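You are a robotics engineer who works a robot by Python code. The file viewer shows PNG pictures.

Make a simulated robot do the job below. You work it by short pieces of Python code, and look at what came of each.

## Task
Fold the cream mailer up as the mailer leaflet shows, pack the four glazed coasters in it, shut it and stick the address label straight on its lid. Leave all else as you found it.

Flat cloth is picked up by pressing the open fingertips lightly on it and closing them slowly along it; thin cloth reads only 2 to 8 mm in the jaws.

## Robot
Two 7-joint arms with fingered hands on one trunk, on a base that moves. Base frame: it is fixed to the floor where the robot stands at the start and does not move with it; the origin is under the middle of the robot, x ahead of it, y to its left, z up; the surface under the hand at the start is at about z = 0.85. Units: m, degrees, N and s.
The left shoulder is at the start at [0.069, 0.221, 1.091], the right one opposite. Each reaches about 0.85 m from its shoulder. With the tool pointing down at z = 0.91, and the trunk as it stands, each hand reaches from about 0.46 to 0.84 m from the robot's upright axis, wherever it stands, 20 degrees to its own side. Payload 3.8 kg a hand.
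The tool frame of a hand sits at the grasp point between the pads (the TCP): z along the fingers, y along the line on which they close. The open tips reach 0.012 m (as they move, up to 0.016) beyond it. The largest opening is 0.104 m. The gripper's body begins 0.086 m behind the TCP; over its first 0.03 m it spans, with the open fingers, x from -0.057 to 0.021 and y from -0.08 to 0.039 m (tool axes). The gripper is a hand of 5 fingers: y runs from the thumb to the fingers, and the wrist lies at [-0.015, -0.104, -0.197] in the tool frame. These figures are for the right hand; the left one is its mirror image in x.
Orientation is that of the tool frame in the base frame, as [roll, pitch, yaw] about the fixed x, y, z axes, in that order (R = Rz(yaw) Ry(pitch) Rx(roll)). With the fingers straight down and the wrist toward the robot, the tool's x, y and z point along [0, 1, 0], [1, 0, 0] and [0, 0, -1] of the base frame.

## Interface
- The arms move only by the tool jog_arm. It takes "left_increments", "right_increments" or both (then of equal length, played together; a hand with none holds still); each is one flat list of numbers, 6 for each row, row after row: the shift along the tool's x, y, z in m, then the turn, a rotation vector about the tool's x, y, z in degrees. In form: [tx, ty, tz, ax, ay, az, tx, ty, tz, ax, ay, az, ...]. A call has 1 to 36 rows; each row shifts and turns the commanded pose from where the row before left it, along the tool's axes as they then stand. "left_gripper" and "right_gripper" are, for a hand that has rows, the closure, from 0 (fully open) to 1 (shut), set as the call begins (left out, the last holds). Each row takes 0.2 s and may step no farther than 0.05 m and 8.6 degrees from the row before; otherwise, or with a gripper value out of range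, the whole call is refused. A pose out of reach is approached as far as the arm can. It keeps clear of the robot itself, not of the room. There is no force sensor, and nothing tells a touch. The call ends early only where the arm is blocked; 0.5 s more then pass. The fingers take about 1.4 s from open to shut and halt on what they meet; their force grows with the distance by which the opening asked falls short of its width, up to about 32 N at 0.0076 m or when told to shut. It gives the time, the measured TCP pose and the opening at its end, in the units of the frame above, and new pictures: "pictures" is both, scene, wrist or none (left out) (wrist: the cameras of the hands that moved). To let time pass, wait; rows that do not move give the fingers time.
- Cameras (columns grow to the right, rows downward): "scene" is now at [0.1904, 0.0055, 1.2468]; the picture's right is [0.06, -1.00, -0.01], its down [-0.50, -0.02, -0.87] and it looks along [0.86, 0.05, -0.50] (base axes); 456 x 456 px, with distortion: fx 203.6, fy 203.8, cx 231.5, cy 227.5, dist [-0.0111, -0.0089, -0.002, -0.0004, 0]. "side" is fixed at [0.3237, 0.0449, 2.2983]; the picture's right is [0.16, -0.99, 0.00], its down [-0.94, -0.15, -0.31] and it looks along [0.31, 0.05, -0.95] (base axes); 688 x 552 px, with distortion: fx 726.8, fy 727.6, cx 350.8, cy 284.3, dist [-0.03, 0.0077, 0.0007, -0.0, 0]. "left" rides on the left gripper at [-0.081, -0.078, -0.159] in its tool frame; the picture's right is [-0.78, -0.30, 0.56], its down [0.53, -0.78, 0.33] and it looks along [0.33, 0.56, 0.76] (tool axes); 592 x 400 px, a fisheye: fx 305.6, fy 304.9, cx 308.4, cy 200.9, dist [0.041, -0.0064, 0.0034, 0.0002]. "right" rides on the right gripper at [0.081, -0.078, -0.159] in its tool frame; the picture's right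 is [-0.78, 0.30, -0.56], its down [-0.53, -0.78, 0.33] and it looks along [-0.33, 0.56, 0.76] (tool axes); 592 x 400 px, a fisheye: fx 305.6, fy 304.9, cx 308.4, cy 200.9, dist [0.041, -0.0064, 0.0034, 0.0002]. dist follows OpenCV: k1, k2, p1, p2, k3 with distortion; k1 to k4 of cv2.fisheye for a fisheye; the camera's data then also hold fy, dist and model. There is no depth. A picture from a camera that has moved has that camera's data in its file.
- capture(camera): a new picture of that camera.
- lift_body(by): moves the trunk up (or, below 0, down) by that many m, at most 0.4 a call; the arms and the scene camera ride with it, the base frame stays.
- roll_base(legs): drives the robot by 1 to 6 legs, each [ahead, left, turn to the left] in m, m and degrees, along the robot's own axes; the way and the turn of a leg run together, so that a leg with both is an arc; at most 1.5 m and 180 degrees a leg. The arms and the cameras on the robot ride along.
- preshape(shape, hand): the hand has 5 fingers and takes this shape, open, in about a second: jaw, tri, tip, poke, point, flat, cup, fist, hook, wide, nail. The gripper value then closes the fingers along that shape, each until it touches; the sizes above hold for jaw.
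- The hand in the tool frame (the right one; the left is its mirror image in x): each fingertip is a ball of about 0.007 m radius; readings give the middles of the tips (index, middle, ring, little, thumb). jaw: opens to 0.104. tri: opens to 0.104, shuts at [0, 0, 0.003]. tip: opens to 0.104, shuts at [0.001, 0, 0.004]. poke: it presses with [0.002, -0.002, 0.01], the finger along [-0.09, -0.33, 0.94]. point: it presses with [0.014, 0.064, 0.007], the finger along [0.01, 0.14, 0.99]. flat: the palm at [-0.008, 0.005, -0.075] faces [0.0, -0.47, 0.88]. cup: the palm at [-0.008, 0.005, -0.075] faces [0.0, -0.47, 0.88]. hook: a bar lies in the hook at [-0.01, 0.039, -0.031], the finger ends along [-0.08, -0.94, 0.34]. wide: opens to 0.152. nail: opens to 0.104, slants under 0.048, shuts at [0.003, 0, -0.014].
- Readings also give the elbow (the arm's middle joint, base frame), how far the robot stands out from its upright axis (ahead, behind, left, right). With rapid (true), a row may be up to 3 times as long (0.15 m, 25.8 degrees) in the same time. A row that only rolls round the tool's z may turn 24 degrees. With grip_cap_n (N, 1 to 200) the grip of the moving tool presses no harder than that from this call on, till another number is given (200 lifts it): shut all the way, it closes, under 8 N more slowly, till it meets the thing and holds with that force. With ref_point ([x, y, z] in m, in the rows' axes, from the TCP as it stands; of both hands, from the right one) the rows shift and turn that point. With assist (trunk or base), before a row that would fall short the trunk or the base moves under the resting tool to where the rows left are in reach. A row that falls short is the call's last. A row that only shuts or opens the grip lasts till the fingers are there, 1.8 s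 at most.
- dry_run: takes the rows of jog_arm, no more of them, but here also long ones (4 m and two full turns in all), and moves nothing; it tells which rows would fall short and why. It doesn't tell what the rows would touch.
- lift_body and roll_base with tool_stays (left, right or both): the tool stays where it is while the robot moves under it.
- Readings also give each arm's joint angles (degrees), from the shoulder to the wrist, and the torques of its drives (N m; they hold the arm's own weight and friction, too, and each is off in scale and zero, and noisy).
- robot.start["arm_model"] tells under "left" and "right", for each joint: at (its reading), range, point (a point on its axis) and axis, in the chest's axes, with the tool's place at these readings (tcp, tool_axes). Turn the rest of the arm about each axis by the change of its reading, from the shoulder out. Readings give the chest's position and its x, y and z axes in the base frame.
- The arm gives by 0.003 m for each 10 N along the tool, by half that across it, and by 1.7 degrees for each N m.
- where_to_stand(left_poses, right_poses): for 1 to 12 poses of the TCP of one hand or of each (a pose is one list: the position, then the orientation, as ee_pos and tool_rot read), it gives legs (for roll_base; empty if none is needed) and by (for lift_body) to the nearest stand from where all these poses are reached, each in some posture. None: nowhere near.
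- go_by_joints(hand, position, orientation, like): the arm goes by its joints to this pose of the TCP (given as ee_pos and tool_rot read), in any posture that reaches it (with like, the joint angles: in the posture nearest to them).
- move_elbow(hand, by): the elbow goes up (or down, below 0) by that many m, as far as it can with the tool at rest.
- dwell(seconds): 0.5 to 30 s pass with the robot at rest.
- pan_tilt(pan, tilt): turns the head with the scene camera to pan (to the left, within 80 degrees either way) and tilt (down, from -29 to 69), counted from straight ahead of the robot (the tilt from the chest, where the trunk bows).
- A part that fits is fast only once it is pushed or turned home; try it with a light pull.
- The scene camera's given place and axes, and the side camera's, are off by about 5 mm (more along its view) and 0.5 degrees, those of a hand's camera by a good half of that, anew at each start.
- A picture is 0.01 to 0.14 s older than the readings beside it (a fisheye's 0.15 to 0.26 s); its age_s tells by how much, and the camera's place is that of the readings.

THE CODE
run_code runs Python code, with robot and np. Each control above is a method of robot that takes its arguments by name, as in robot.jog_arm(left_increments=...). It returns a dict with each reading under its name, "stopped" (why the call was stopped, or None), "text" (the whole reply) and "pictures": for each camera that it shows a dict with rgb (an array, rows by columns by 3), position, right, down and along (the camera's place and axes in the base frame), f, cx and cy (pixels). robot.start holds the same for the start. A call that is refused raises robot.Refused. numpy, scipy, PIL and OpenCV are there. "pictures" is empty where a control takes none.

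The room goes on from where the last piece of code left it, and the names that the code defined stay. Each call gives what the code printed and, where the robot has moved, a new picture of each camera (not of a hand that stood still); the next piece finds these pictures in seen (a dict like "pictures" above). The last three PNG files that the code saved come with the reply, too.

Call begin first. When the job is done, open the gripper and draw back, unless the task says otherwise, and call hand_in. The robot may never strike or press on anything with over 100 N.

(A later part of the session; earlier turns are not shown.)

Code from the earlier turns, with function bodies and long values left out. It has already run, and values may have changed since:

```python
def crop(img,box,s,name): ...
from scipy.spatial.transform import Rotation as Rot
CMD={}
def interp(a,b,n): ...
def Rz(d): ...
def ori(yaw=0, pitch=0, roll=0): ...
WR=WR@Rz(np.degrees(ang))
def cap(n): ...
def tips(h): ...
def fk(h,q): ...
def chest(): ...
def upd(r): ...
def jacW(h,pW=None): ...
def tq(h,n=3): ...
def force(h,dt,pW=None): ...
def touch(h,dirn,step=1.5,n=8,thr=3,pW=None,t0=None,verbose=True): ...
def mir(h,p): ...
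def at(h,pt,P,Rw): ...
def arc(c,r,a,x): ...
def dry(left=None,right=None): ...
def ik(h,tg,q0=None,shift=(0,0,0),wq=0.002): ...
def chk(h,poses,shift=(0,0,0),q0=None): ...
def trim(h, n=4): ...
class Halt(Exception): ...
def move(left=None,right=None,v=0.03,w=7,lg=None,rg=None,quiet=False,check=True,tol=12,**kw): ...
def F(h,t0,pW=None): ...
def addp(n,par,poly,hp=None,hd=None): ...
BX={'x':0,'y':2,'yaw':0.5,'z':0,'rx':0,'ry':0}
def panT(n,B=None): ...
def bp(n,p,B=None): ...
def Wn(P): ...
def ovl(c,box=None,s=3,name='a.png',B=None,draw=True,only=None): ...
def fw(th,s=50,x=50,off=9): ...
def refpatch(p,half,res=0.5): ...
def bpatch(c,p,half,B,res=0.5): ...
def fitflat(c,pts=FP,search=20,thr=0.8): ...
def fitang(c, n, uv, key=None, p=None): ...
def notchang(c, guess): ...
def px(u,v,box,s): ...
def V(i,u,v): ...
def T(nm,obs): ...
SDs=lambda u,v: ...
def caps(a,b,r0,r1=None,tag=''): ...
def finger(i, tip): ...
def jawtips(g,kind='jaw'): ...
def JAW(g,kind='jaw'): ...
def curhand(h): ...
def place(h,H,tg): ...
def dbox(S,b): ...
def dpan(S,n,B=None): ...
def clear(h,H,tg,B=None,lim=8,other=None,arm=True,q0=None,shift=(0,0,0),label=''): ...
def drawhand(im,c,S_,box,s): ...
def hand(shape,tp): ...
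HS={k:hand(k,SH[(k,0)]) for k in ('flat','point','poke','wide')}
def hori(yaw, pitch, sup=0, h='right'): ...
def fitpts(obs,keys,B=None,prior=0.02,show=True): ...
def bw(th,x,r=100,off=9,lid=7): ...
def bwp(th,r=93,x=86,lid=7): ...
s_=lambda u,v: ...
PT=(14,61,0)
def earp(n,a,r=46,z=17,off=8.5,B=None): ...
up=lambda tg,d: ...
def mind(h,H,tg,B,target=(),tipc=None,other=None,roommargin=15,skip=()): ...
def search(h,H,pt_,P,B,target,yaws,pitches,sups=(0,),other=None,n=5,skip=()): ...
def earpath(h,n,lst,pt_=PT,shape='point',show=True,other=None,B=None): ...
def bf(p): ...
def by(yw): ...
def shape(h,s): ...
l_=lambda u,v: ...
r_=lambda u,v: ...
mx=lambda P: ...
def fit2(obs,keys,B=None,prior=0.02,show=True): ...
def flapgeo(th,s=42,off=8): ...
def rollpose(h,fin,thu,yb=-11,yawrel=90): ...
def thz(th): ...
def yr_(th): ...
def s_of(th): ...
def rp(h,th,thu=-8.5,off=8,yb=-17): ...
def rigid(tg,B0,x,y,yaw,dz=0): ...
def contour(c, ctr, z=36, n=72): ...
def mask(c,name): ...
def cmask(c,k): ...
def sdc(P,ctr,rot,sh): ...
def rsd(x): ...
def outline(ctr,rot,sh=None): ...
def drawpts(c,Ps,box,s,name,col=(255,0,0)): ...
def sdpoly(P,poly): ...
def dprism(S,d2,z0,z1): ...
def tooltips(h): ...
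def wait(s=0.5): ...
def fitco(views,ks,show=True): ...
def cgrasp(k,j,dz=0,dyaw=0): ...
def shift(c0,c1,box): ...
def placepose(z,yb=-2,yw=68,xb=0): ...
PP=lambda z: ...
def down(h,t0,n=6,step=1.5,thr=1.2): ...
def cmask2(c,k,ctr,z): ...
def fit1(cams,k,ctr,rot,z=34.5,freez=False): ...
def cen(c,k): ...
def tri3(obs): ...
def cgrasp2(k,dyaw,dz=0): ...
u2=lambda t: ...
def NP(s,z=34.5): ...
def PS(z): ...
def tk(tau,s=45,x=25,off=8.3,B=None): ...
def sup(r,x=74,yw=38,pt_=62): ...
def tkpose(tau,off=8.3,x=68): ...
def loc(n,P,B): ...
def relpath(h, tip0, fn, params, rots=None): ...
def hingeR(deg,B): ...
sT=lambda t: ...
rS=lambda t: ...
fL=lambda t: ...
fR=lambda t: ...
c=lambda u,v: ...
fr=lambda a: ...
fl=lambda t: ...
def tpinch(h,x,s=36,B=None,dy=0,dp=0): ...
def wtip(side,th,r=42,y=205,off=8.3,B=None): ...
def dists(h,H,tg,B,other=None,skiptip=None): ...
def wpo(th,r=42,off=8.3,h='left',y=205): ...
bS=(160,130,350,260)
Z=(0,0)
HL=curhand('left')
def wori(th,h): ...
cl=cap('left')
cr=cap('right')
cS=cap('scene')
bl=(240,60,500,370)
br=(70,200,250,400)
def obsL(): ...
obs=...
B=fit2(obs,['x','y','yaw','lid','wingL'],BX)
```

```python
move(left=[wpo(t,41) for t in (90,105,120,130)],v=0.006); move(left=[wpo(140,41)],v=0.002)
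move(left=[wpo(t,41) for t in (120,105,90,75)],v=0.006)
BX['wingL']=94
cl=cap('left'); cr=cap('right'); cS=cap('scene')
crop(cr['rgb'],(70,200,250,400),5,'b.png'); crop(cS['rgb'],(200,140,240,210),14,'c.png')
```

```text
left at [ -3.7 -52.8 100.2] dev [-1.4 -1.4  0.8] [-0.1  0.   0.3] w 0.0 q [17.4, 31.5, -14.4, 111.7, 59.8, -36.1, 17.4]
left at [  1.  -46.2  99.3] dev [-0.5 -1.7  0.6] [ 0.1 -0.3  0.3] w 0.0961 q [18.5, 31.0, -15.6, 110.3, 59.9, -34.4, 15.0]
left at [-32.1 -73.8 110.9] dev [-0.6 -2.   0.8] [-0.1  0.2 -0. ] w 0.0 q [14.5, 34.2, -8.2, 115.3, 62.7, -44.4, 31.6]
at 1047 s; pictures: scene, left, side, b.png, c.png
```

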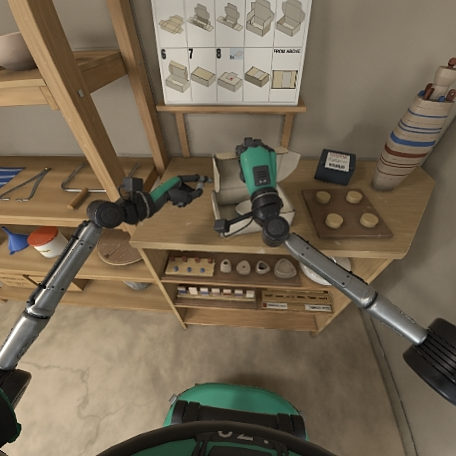

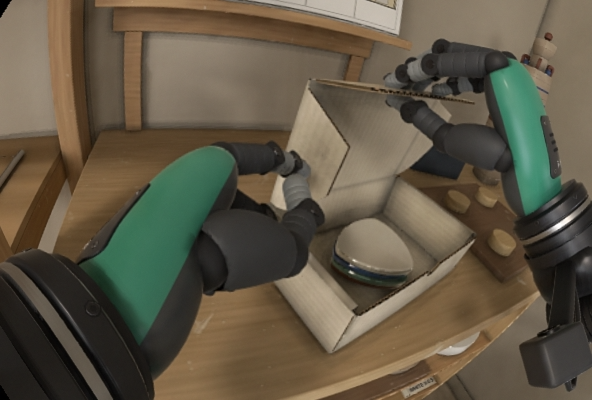

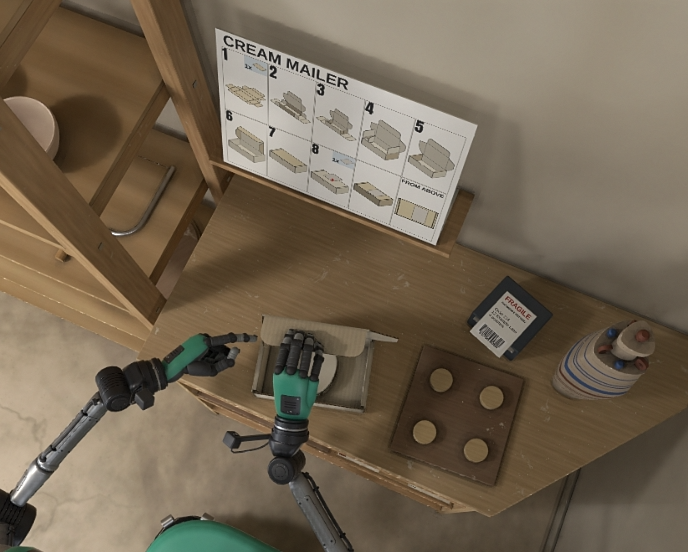

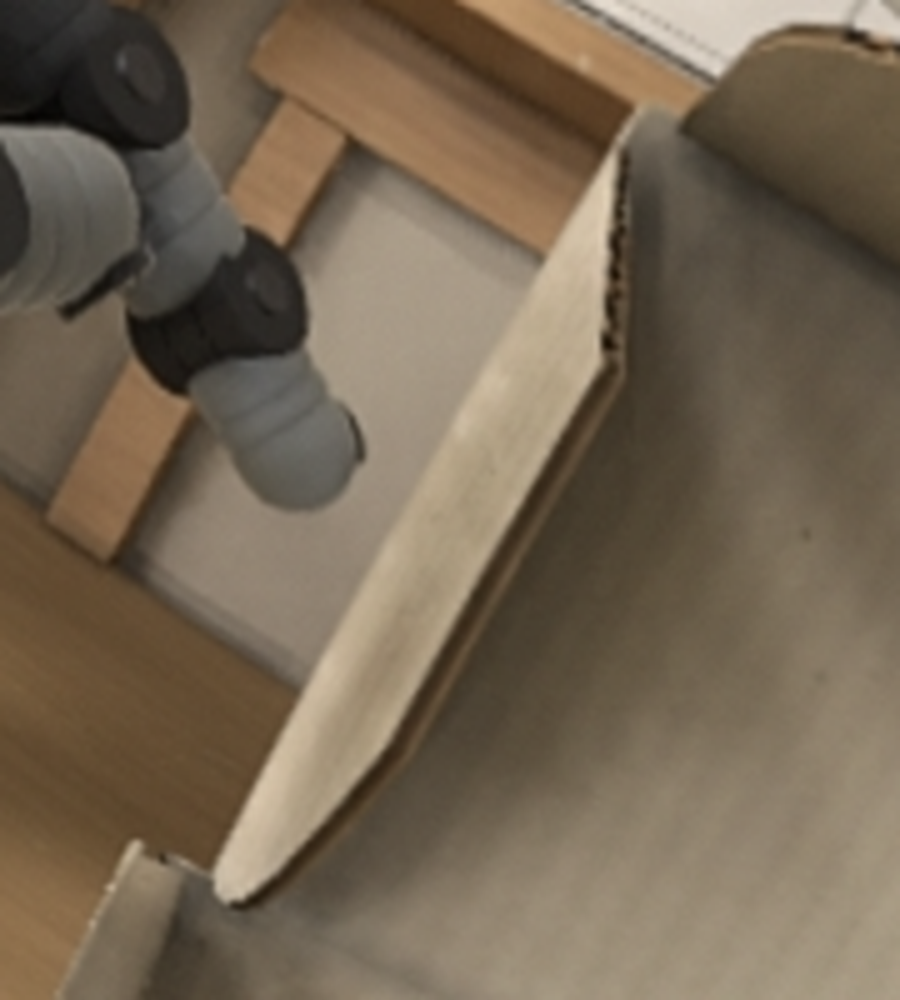

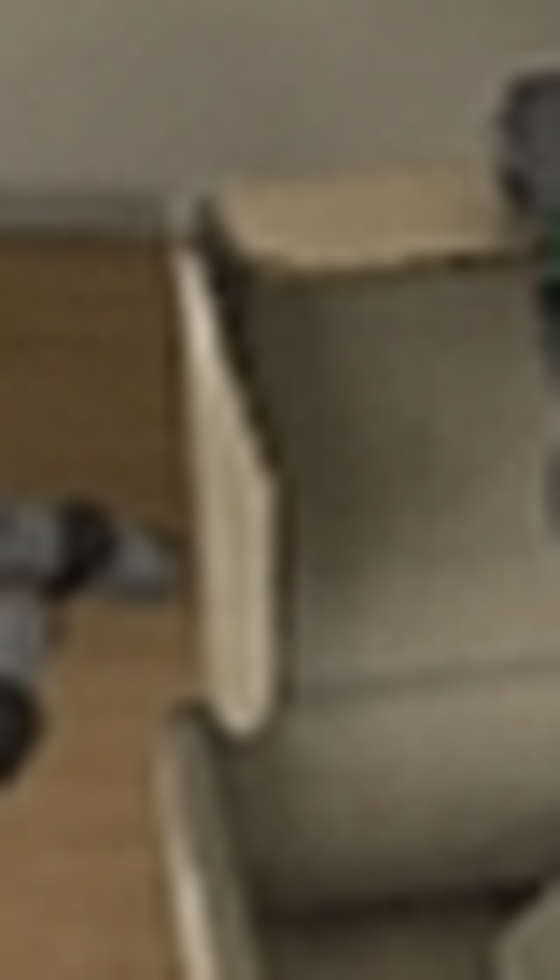

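```python
obs=[(cr,'lid',(-96.5,259),px(642,108,br,5)),(cr,'tuck',(-92,259),px(682,130,br,5)),(cr,'wingL',(-150.5,234),px(613,368,br,5)),(cr,'wingL',(-150.5,188),px(400,757,br,5)),(cS,'wingL',(-150.5,234),px(277,475,(200,140),14))]
B=fit2(obs,['wingL'],dict(B)); BX.update(B)
move(left=[up(CMD['left'],Rz(16)@np.array([-40,-30,10])),up(CMD['left'],Rz(16)@np.array([-50,-110,70]))],v=0.015)
def tpinch(h,x,s=36,B=None,dy=0):
    B=B or BX; R0_=ori(B['yaw'],B['back']+B['lid']+B['tuck']-90)
    return at(h,(0,0,3),bp('tuck',np.array([x,259+s,0.]),B),Rot.from_rotvec(R0_[:,1]*np.radians(dy)).as_matrix()@R0_)
for Bt in (dict(BX,tuck=70),dict(BX,tuck=70,yaw=0,x=80,y=-15)):
    keep=dict(BX); BX.update(Bt); print('yaw',BX['yaw'])
    for dy in (0,-15): clear('left',JAW(0.97),tpinch('left',35,31,dy=dy),BX,lim=12,label='pinch',q0=[45,16,-58,96,-109,40,81])
    O=place('left',JAW(0.97),tpinch('left',35,31,dy=0)); q=[25,34,3,106,-64,-61,-44]; q=[34,14,-13,75,111,-39,-86]
    for th,r,off in [(0,75,18),(0,46,8.3),(30,44,8.3),(60,42,8.3),(90,42,8.3),(137,42,8.3)]:
        q=clear('right',HS['point'],wpo(th,r,off,'right'),dict(BX,wingR=th),lim=15,other=O,q0=q,label=str(th))
    BX.update(keep)
```

```text
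{'wingL': 100.0}
[[-0.7, -0.4], [-3.2, -1.3], [-0.6, -0.2], [2.0, -6.2], [0.6, 0.1]]
left at [ -50.9 -192.   182.1] dev [-1.7 -0.7  2. ] [ 0.   0.2 -0. ] w 0.0 q [-7.5, 39.8, 14.7, 143.1, 66.3, -51.8, 42.5]
yaw 15.87386783659417
pinch l [116, 31, 201] q[28, -19, -31, 80, -113, -48, 89] tuck/i 0
pinch l [115, 31, 201] q[25, -12, -30, 89, -107, -32, 95] tuck/i 0
0 r [261, 71, 133] IK FAIL 3 1 q[84, 17, -30, 11, 97, -80, -20] 
0 r [236, 53, 131] q[72, 22, -30, 36, 97, -77, -8] wingR/i 0
30 r [240, 34, 121] q[65, 25, -27, 46, 101, -76, -13] wingR/i 0
60 r [234, 18, 113] q[60, 26, -24, 49, 103, -77, -20] wingR/i -0
90 r [220, 8, 106] q[59, 24, -23, 49, 105, -78, -28] wingR/i -0
137 r [187, 15, 98] q[55, 21, -21, 53, 105, -72, -41] wingR/i -0
yaw 0
pinch l [115, 3, 201] q[24, -5, -36, 96, -96, -36, 86] tuck/i 0
pinch l [114, 4, 201] q[22, 1, -31, 100, -93, -19, 96] tuck/i 0
0 r [265, 2, 133] q[47, 41, -23, 81, 93, -60, 20] 
0 r [236, -8, 131] q[45, 40, -25, 86, 90, -58, 25] wingR/i 0
30 r [235, -28, 121] q[38, 41, -21, 90, 93, -54, 16] wingR/i 0
60 r [225, -42, 113] q[34, 40, -19, 92, 96, -53, 6] wingR/i -0
90 r [209, -47, 106] q[33, 37, -18, 91, 99, -54, -4] wingR/i -0
137 r [179, -31, 98] q[33, 32, -19, 90, 96, -48, -19] wingR/i -0
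at 1050 s; pictures: scene, left, side
```

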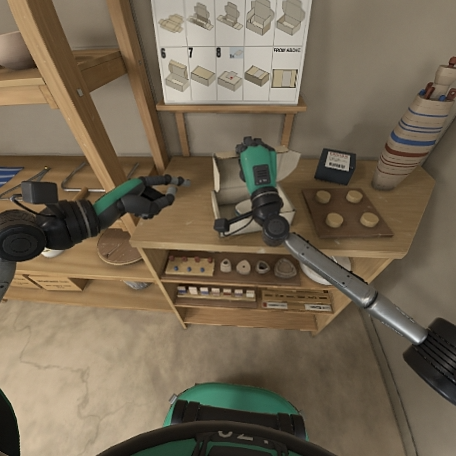

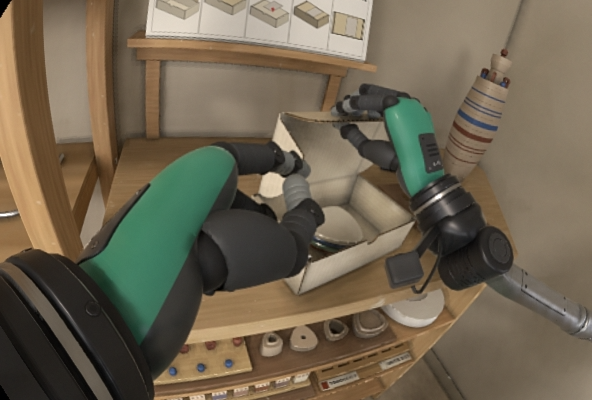

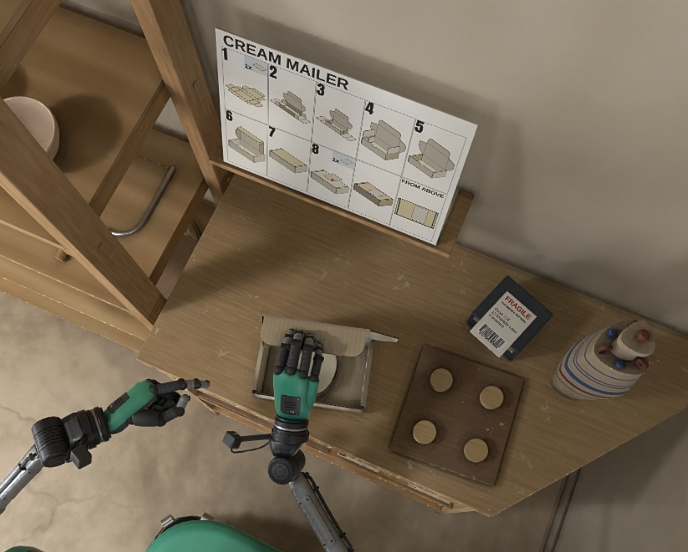

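```python
BX.update(x=88,y=2,yaw=16.2,lid=10.5,tuck=69,wingL=99.5)
O=place('right',curhand('right'),CMD['right'])
res=[]
for yw in (-30,-15,0,10):
    for pt_ in (30,45,60,75):
        for sp in (-60,-30,0,30):
            R_=hori(by(yw),pt_,sp,'left'); m=[]
            for th,off in ((99,-14),(99,-8.3),(75,-8.3),(50,-8.3)):
                P=wtip('L',th,44,205,off); tg=at('left',PT,P,R_); d=dists('left',HL,tg,dict(BX,wingL=th),O,P); w=d.pop('wingL')[0]; k=min(d,key=lambda k:d[k][0])
                m.append((w,d[k][0],k))
            if min(a[0] for a in m)>0 and min(a[1] for a in m)>5:
                q,e,ea,pt=ik('left',tg); print(yw,pt_,sp,[(round(a),round(b),c) for a,b,c in m],round(e),np.round(q))
```

```text
-30 60 -60 [(9, 6, 'other'), (3, 7, 'other'), (8, 15, 'other'), (13, 27, 'other')] 0 [ 20.  30. -46. 110. -77. -58.  43.]
at 1050 s; pictures: none, as the robot has not moved
```

```python
B0=dict(BX); c0=CMD['right']
path=[rigid(c0,B0,88-8*t,2-14*t,16.2-19*t) for t in (0.25,0.5,0.75,1)]
for t in path: clear('right',curhand('right'),t,dict(BX,lid=-60),lim=0,other=place('left',HL,CMD['left']))
move(right=path,v=0.003,w=1.2)
BX.update(x=80,y=-11,yaw=-1)
cs=cap('side'); cl=cap('left'); cr=cap('right'); cS=cap('scene')
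bs=(205,280,395,445)
ovl(cs,bs,5,'a.png',BX); ovl(cS,bS,6,'b.png',BX); ovl(cl,(220,60,520,340),4,'c.png',BX)
```

```text
r [50, 5, 203] q[43, 19, -56, 100, 110, 43, -85] 
 r [48, 5, 203] q[42, 16, -56, 99, 110, 48, -89] OTHER t/cam 34
 r [47, 4, 203] q[41, 13, -56, 97, 108, 53, -92] OTHER t/cam 24
 r [46, 4, 203] q[41, 9, -56, 95, 106, 57, -94] OTHER m/cam 16
right at [ 47.8   4.7 202.5] dev [ 1.4  1.2 -0.3] [ 0.1 -0.5 -0. ] w 0.0 q [41.7, 9.6, -57.4, 95.0, 106.2, 57.8, -94.0]
at 1053 s; pictures: scene, right, side, a.png, b.png, c.png
```

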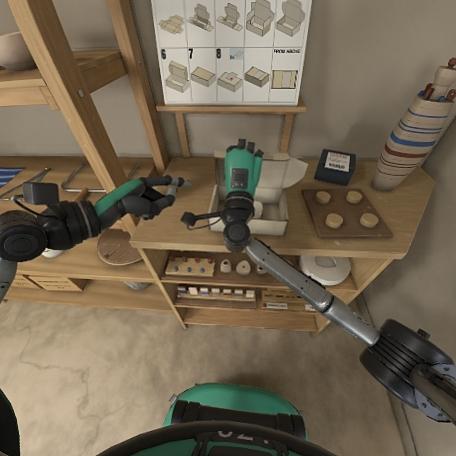

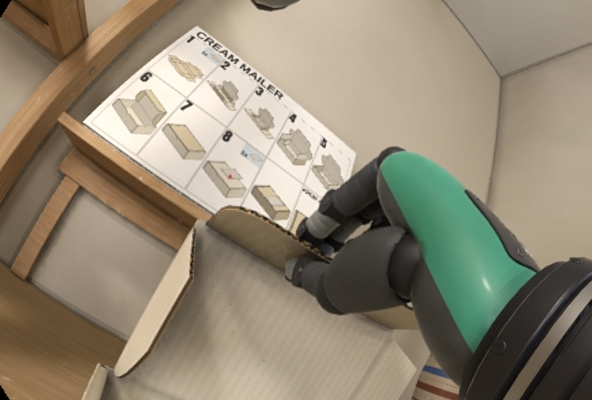

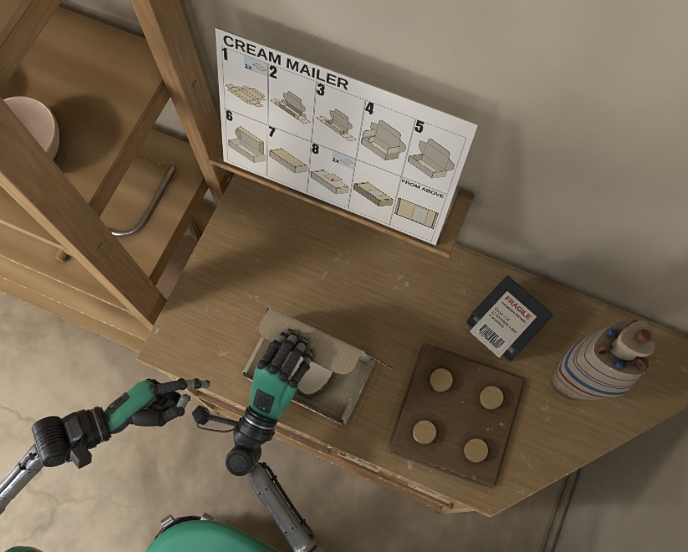

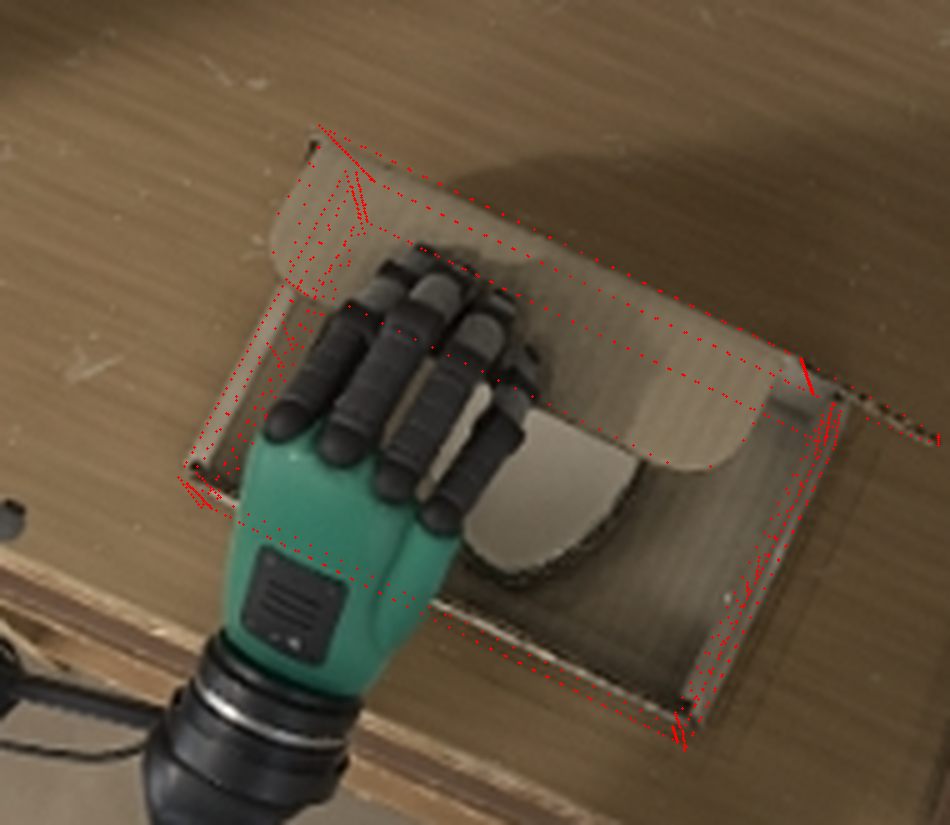

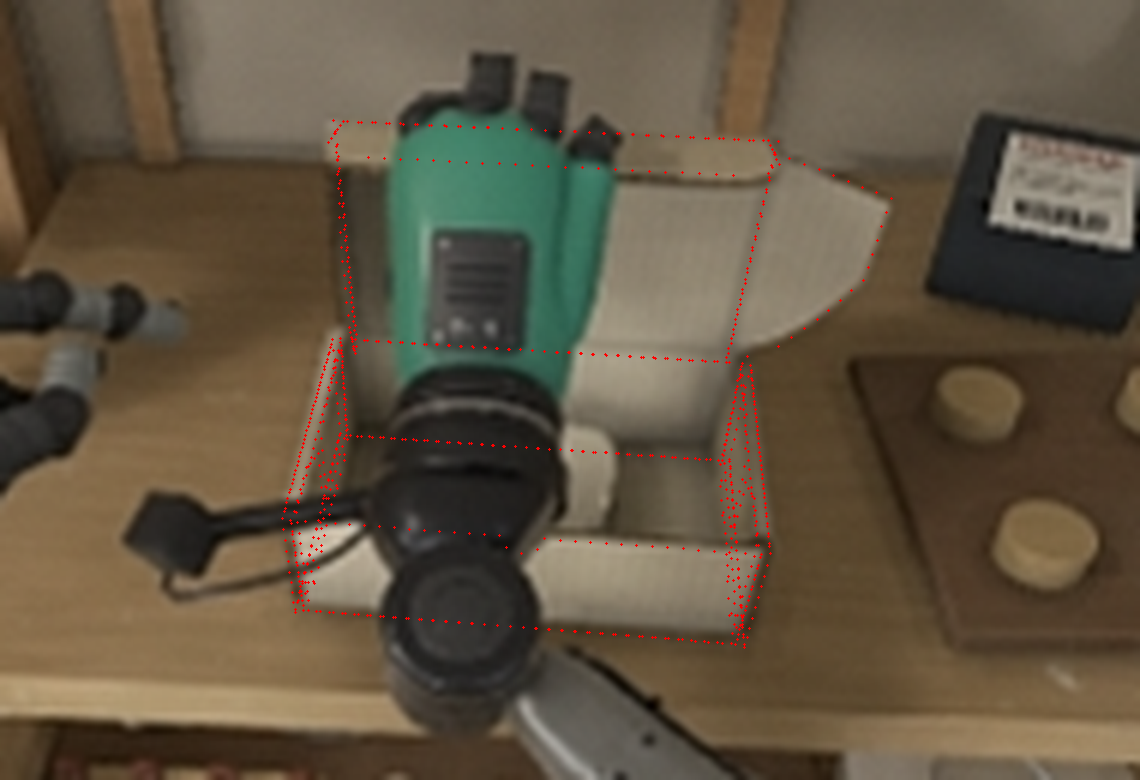

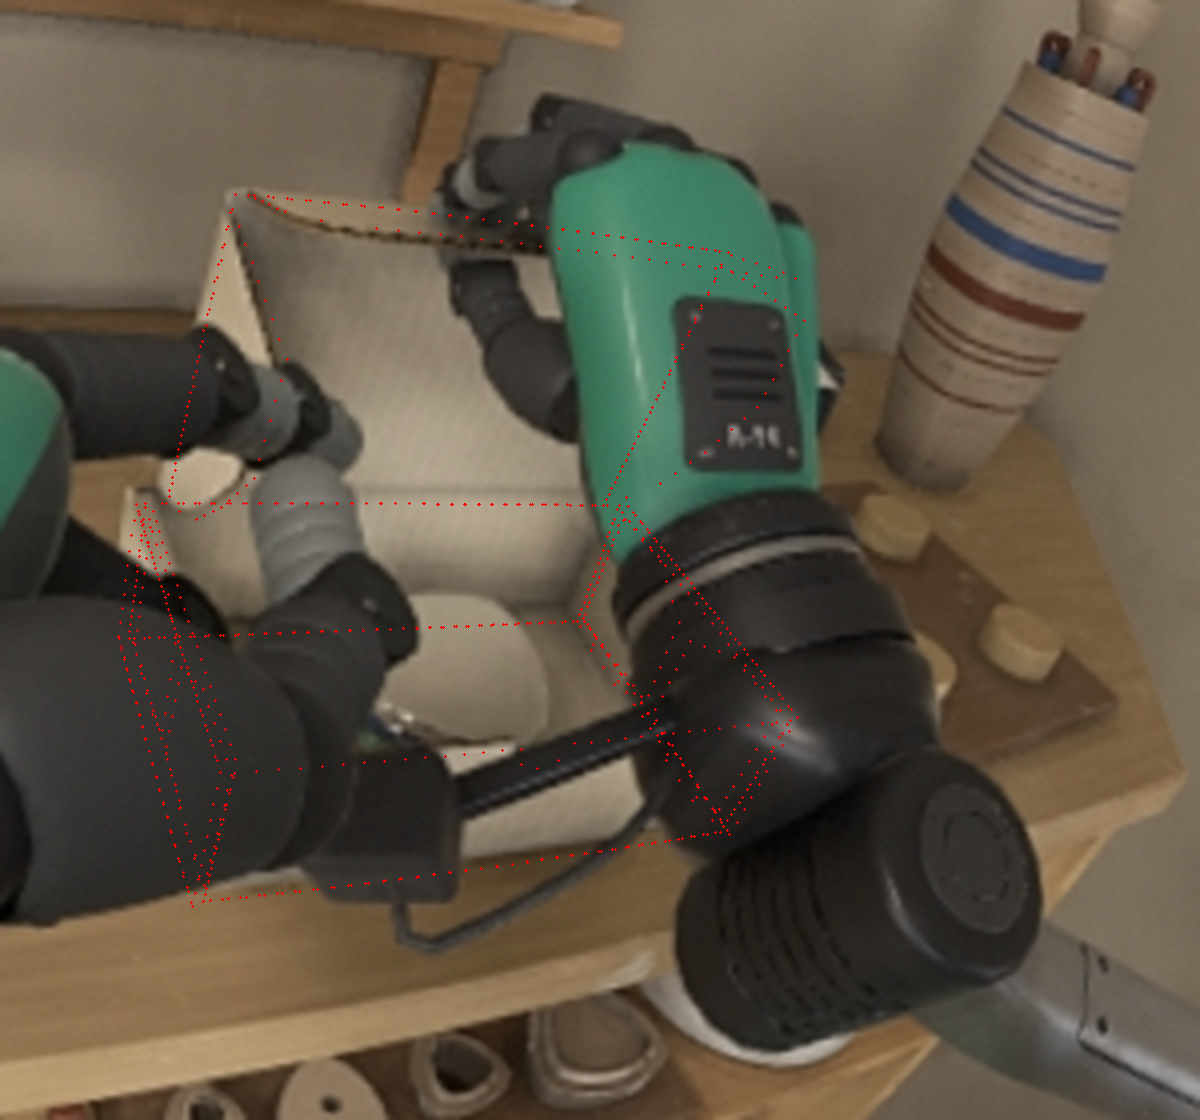

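```python
move(left=up(CMD['left'],(-50,0,20)),v=0.015)
move(right=up(CMD['right'],(0,5,0)),v=0.002)
move(right=[CMD['right']]*3,rg=0.7,check=False); wait(0.6)
move(right=up(CMD['right'],(70,-2,0)),v=0.012)
BX.update(x=80,y=-6,yaw=-0.5,lid=11,tuck=69)
cs=cap('side'); cl=cap('left'); cr=cap('right'); cS=cap('scene')
ovl(cs,bs,5,'a.png',BX); ovl(cS,bS,6,'b.png',BX); ovl(cr,None,2.5,'c.png',BX)
```

```text
left at [-100.3 -190.6  202.8] dev [-1.1  0.7  2.7] [ 0.   0.2 -0.1] w 0.0 q [-9.2, 40.9, 26.0, 139.6, 79.6, -55.6, 35.5]
right at [ 47.9   9.3 202. ] dev [ 1.4  0.8 -0.8] [ 0.  -0.5 -0. ] w 0.0 q [42.2, 9.3, -57.1, 94.0, 106.3, 57.3, -93.7]
right at [ 48.2  10.6 203.7] dev [1.7 2.  0.9] [ 0.2 -0.  -0.3] w 0.0323 q [42.2, 9.1, -57.1, 93.8, 106.0, 57.7, -93.1]
right at [117.5   7.3 201.3] dev [ 1.   0.8 -1.5] [ 0.2 -0.  -0.3] w 0.0323 q [38.2, 20.0, -52.4, 103.1, 109.1, 54.0, -92.1]
at 1060 s; pictures: scene, right, left, side, a.png, b.png, c.png
```

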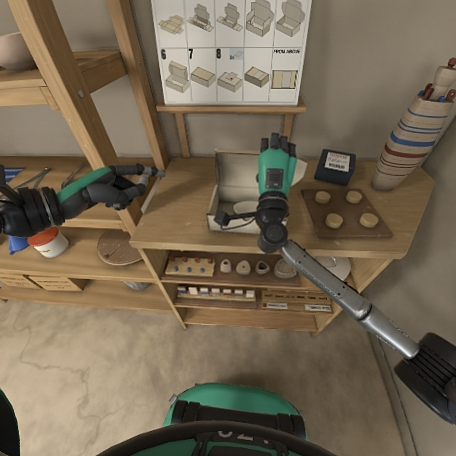

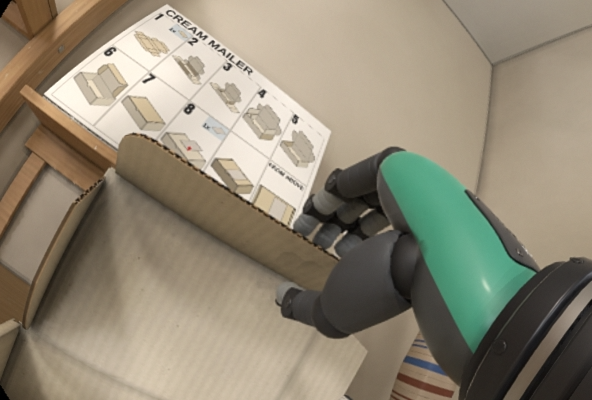

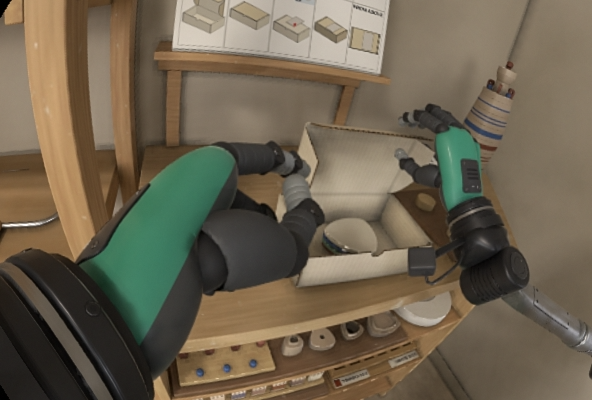

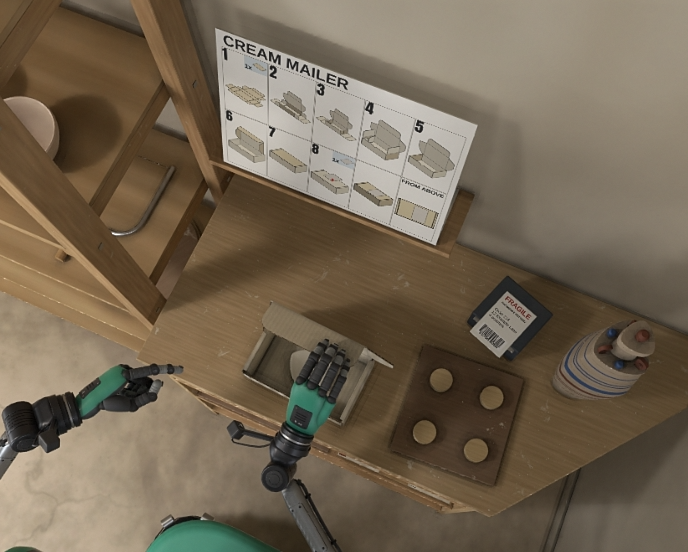

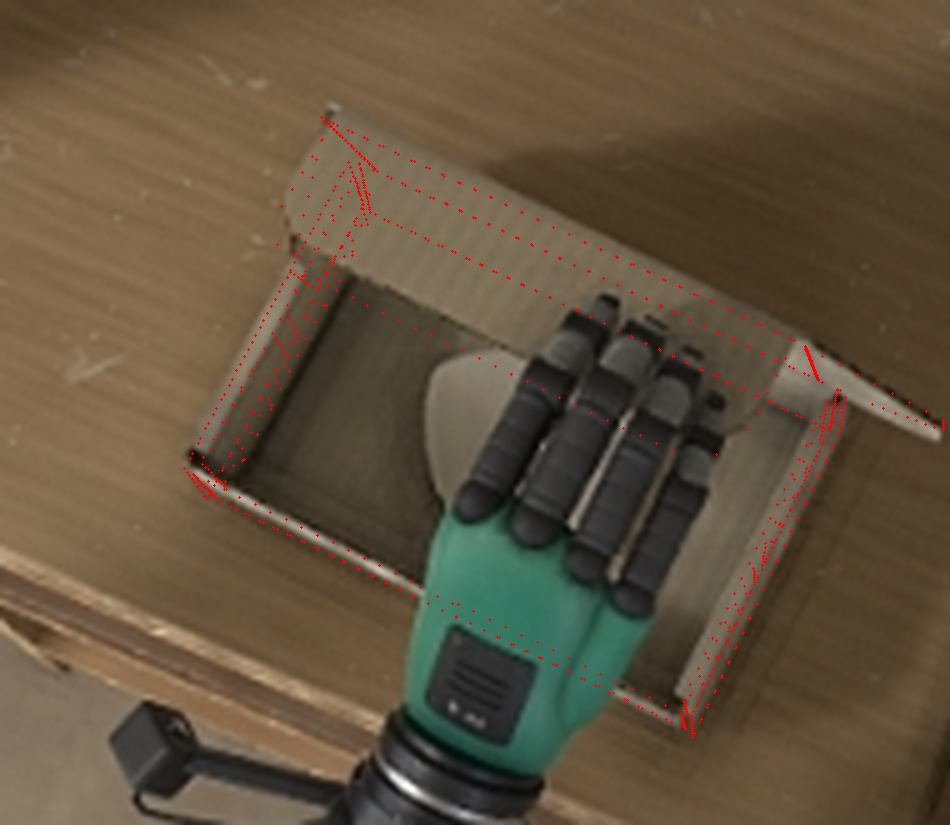

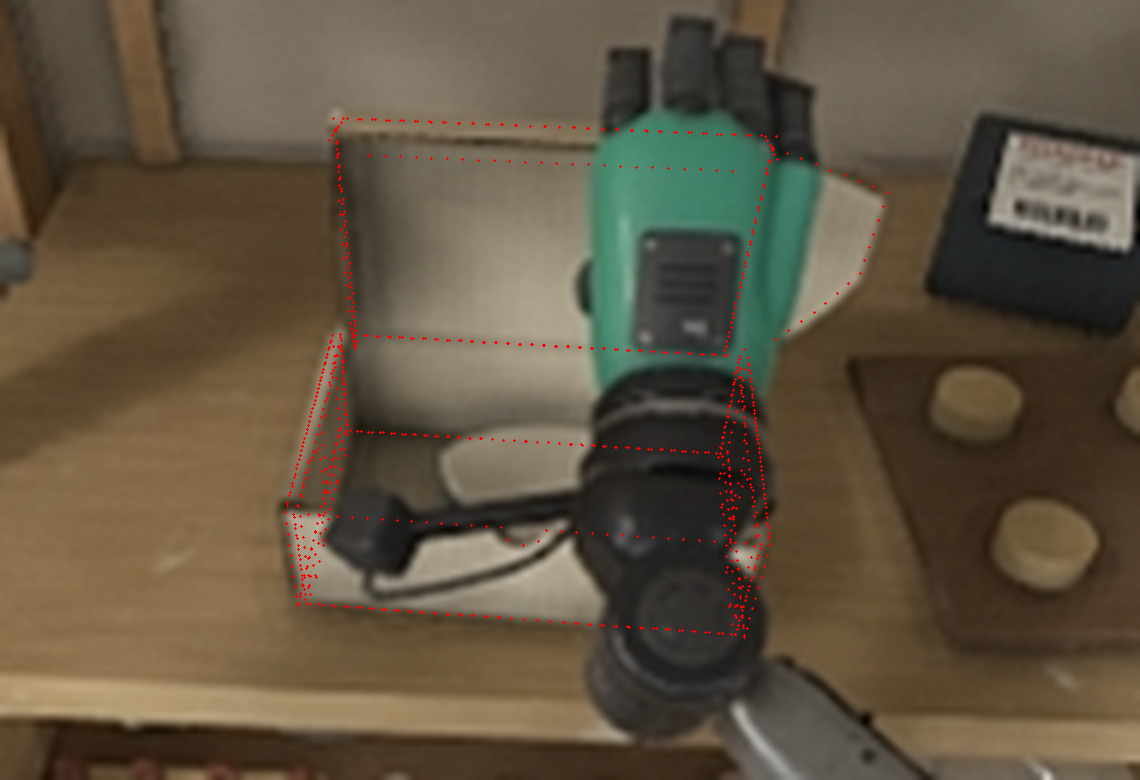

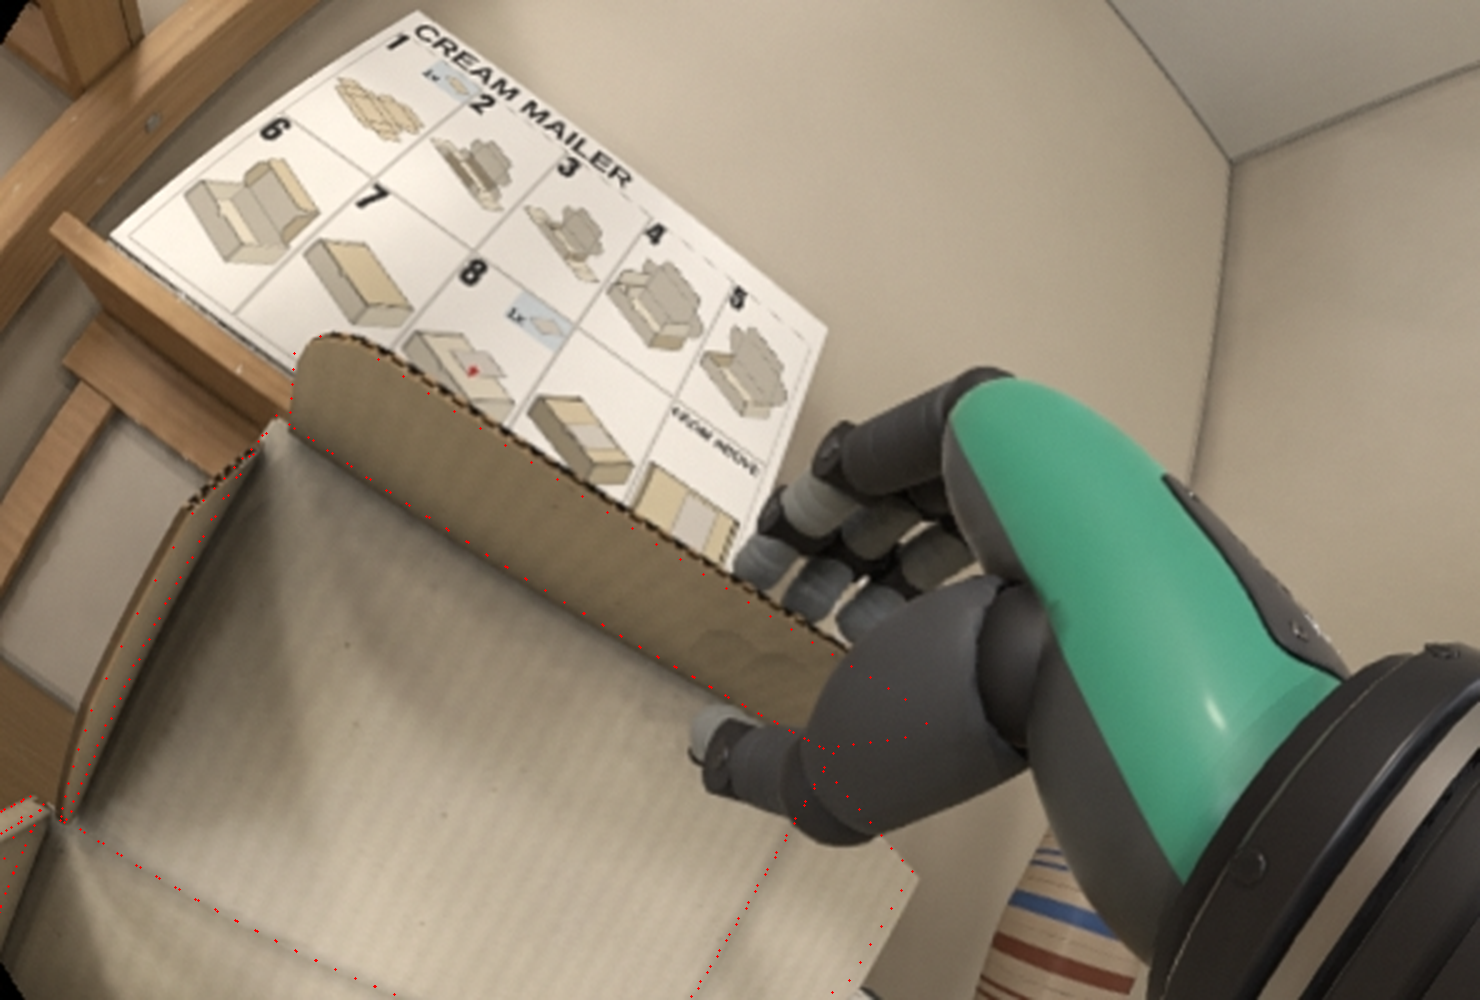

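```python
obs=[(cr,'lid',(-96.5,259),px(277,420,Z,2.5)),(cr,'tuck',(-92,259),px(291,430,Z,2.5)),(cr,'wingR',(150.5,234),px(919,877,Z,2.5)),(cr,'lid',(-96.5,129.5),px(62,822,Z,2.5)),(cr,'wingL',(-150.5,234),px(186,512,Z,2.5)),
 (cs,'lid',(-96.5,259),px(333,106,bs,5)),(cs,'lid',(96.5,259),px(808,340,bs,5)),(cs,'wingR',(150.5,234),px(945,420,bs,5)),(cs,'front',(-104.5,-129.5),px(192,463,bs,5)),(cs,'front',(104.5,-129.5),px(683,712,bs,5)),
 (cS,'lid',(-96.5,259),px(336,110,bS,6)),(cS,'wingR',(150.5,234),px(885,195,bS,6)),(cS,'floor',(-108.5,-66.3),px(297,603,bS,6)),(cS,'tuck',(0,317),px(540,141,bS,6)),(cr,'tuck',(-72,317),px(338,336,Z,2.5))]
B=fit2(obs,['x','y','yaw','lid','tuck','wingL'],BX)
ovl(cr,(0,120,200,360),5,'a.png',B,only=['lid','tuck','wingL']); ovl(cs,(240,290,310,350),14,'b.png',B,only=['lid','tuck','wingL']); ovl(cl,(260,100,400,260),7,'c.png',B,only=['lid','tuck','wingL'])
```

```text
{'x': 78.7, 'y': -4.3, 'yaw': -1.8, 'lid': 11.1, 'tuck': 62.3, 'wingL': 98.5}
[[0.2, -0.7], [-0.2, -1.0], [-1.6, -1.7], [3.9, -1.9], [0.4, -0.7], [-1.3, 0.6], [-0.7, 1.6], [-0.8, 0.9], [-0.0, -0.2], [-1.9, -0.1], [-0.2, 0.7], [0.5, -0.1], [-0.5, -1.0], [1.1, 0.5], [21.1, 1.2]]
at 1060 s; pictures: a.png, b.png, c.png
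```

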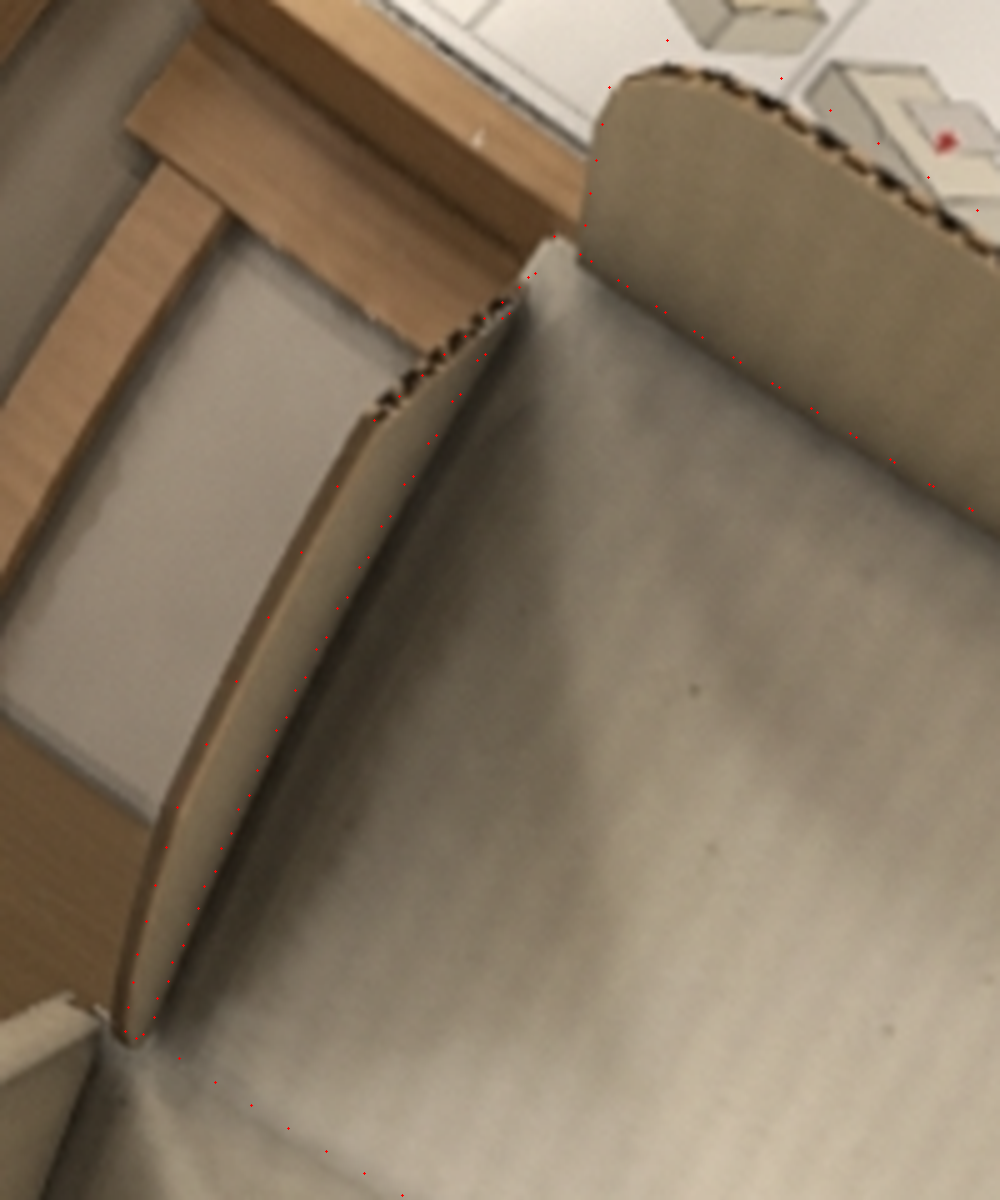

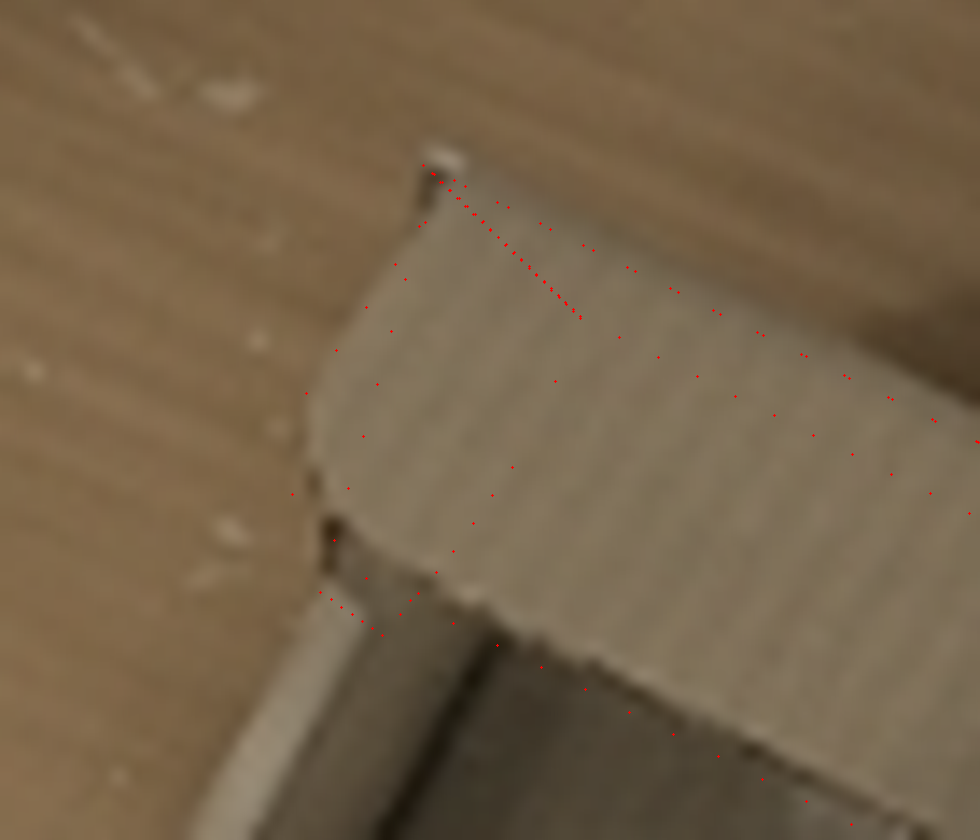

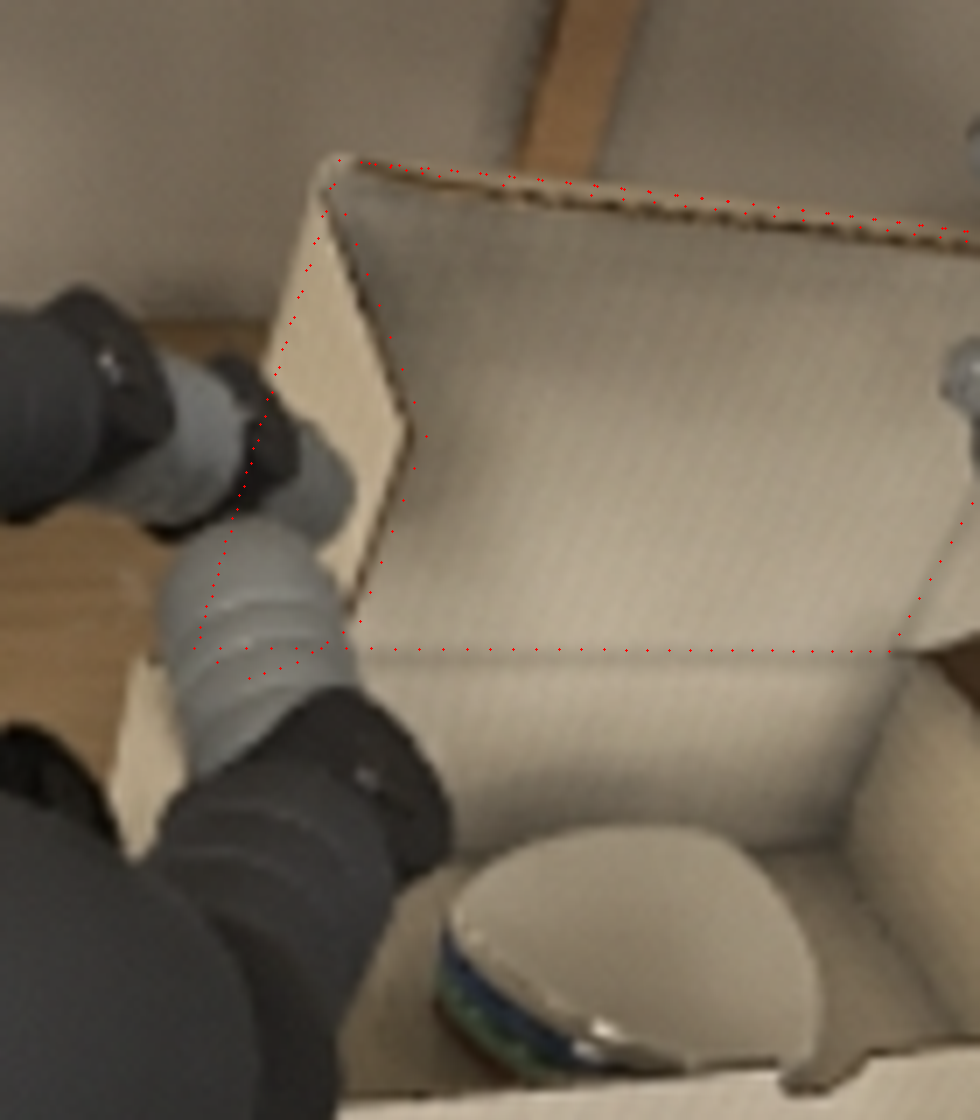

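```python
BX.update(B); BX.update(wingL=97,tuck=64)
Rw=WR.T@CMD['right'][1]
r1=up(CMD['right'],-Rw[:,2]*65); 
RW=up(wpo(0,75,18,'right'),(25,-110,50))
q=None
for t in [r1,up(r1,(90,-20,10))]+interp(up(r1,(90,-20,10)),RW,3): q=clear('right',JAW(0.7),t,BX,lim=15,q0=q)
move(right=[r1,up(r1,(90,-20,10)),RW],v=0.02)
shape('right','point')
LP=tpinch('left',35,31); Rl=WR.T@LP[1]; l2=up(LP,-Rl[:,2]*110)
shape('left','jaw')
O=place('right',HS['point'],CMD['right']); q=None
for t in interp(CMD['left'],l2,5)+[LP]: q=clear('left',JAW(0.6),t,BX,lim=15,q0=q,other=O)
```

```text
r [116, -57, 218] q[32, 23, -54, 117, 110, 59, -100] 
 r [206, -77, 228] q[26, 41, -45, 129, 116, 57, -95] 
 r [233, -86, 213] q[39, 67, -46, 138, 163, 52, -81] 
 r [261, -94, 198] IK FAIL 9 7 q[139, 81, -146, 128, 163, 15, -33] 
 r [289, -103, 183] q[142, 76, -146, 109, 153, -27, 2] 
Traceback (most recent call last):
  File "code191", line 7, in <module>
    move(right=[r1,up(r1,(90,-20,10)),RW],v=0.02)
    ~~~~^^^^^^^^^^^^^^^^^^^^^^^^^^^^^^^^^^^^^^^^^
  File "code26", line 10, in move
    if 'fall short' in t or 'every row' not in t: raise Halt('DRY: '+t[:700])
                                                  ^^^^^^^^^^^^^^^^^^^^^^^^^^^
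Halt: DRY: right hand would fall short: row 15, 16, 17, 18, 19, 21, 22, 23 (row 15: joint 5 at its end (1 is at the shoulder); short by 0.007 m and 6.0 degrees; another posture of the arm reaches the last pose; with assist the robot looks for a place from which the rows are in reach)
right fingertips at the last pose, as now bent (base frame): [[0.465, -0.002, 1.034], [0.463, -0.011, 1.02], [0.461, -0.023, 1.009], [0.459, -0.041, 1.003], [0.419, 0.004, 1.03]]
at 1060 s; pictures: scene, side
```

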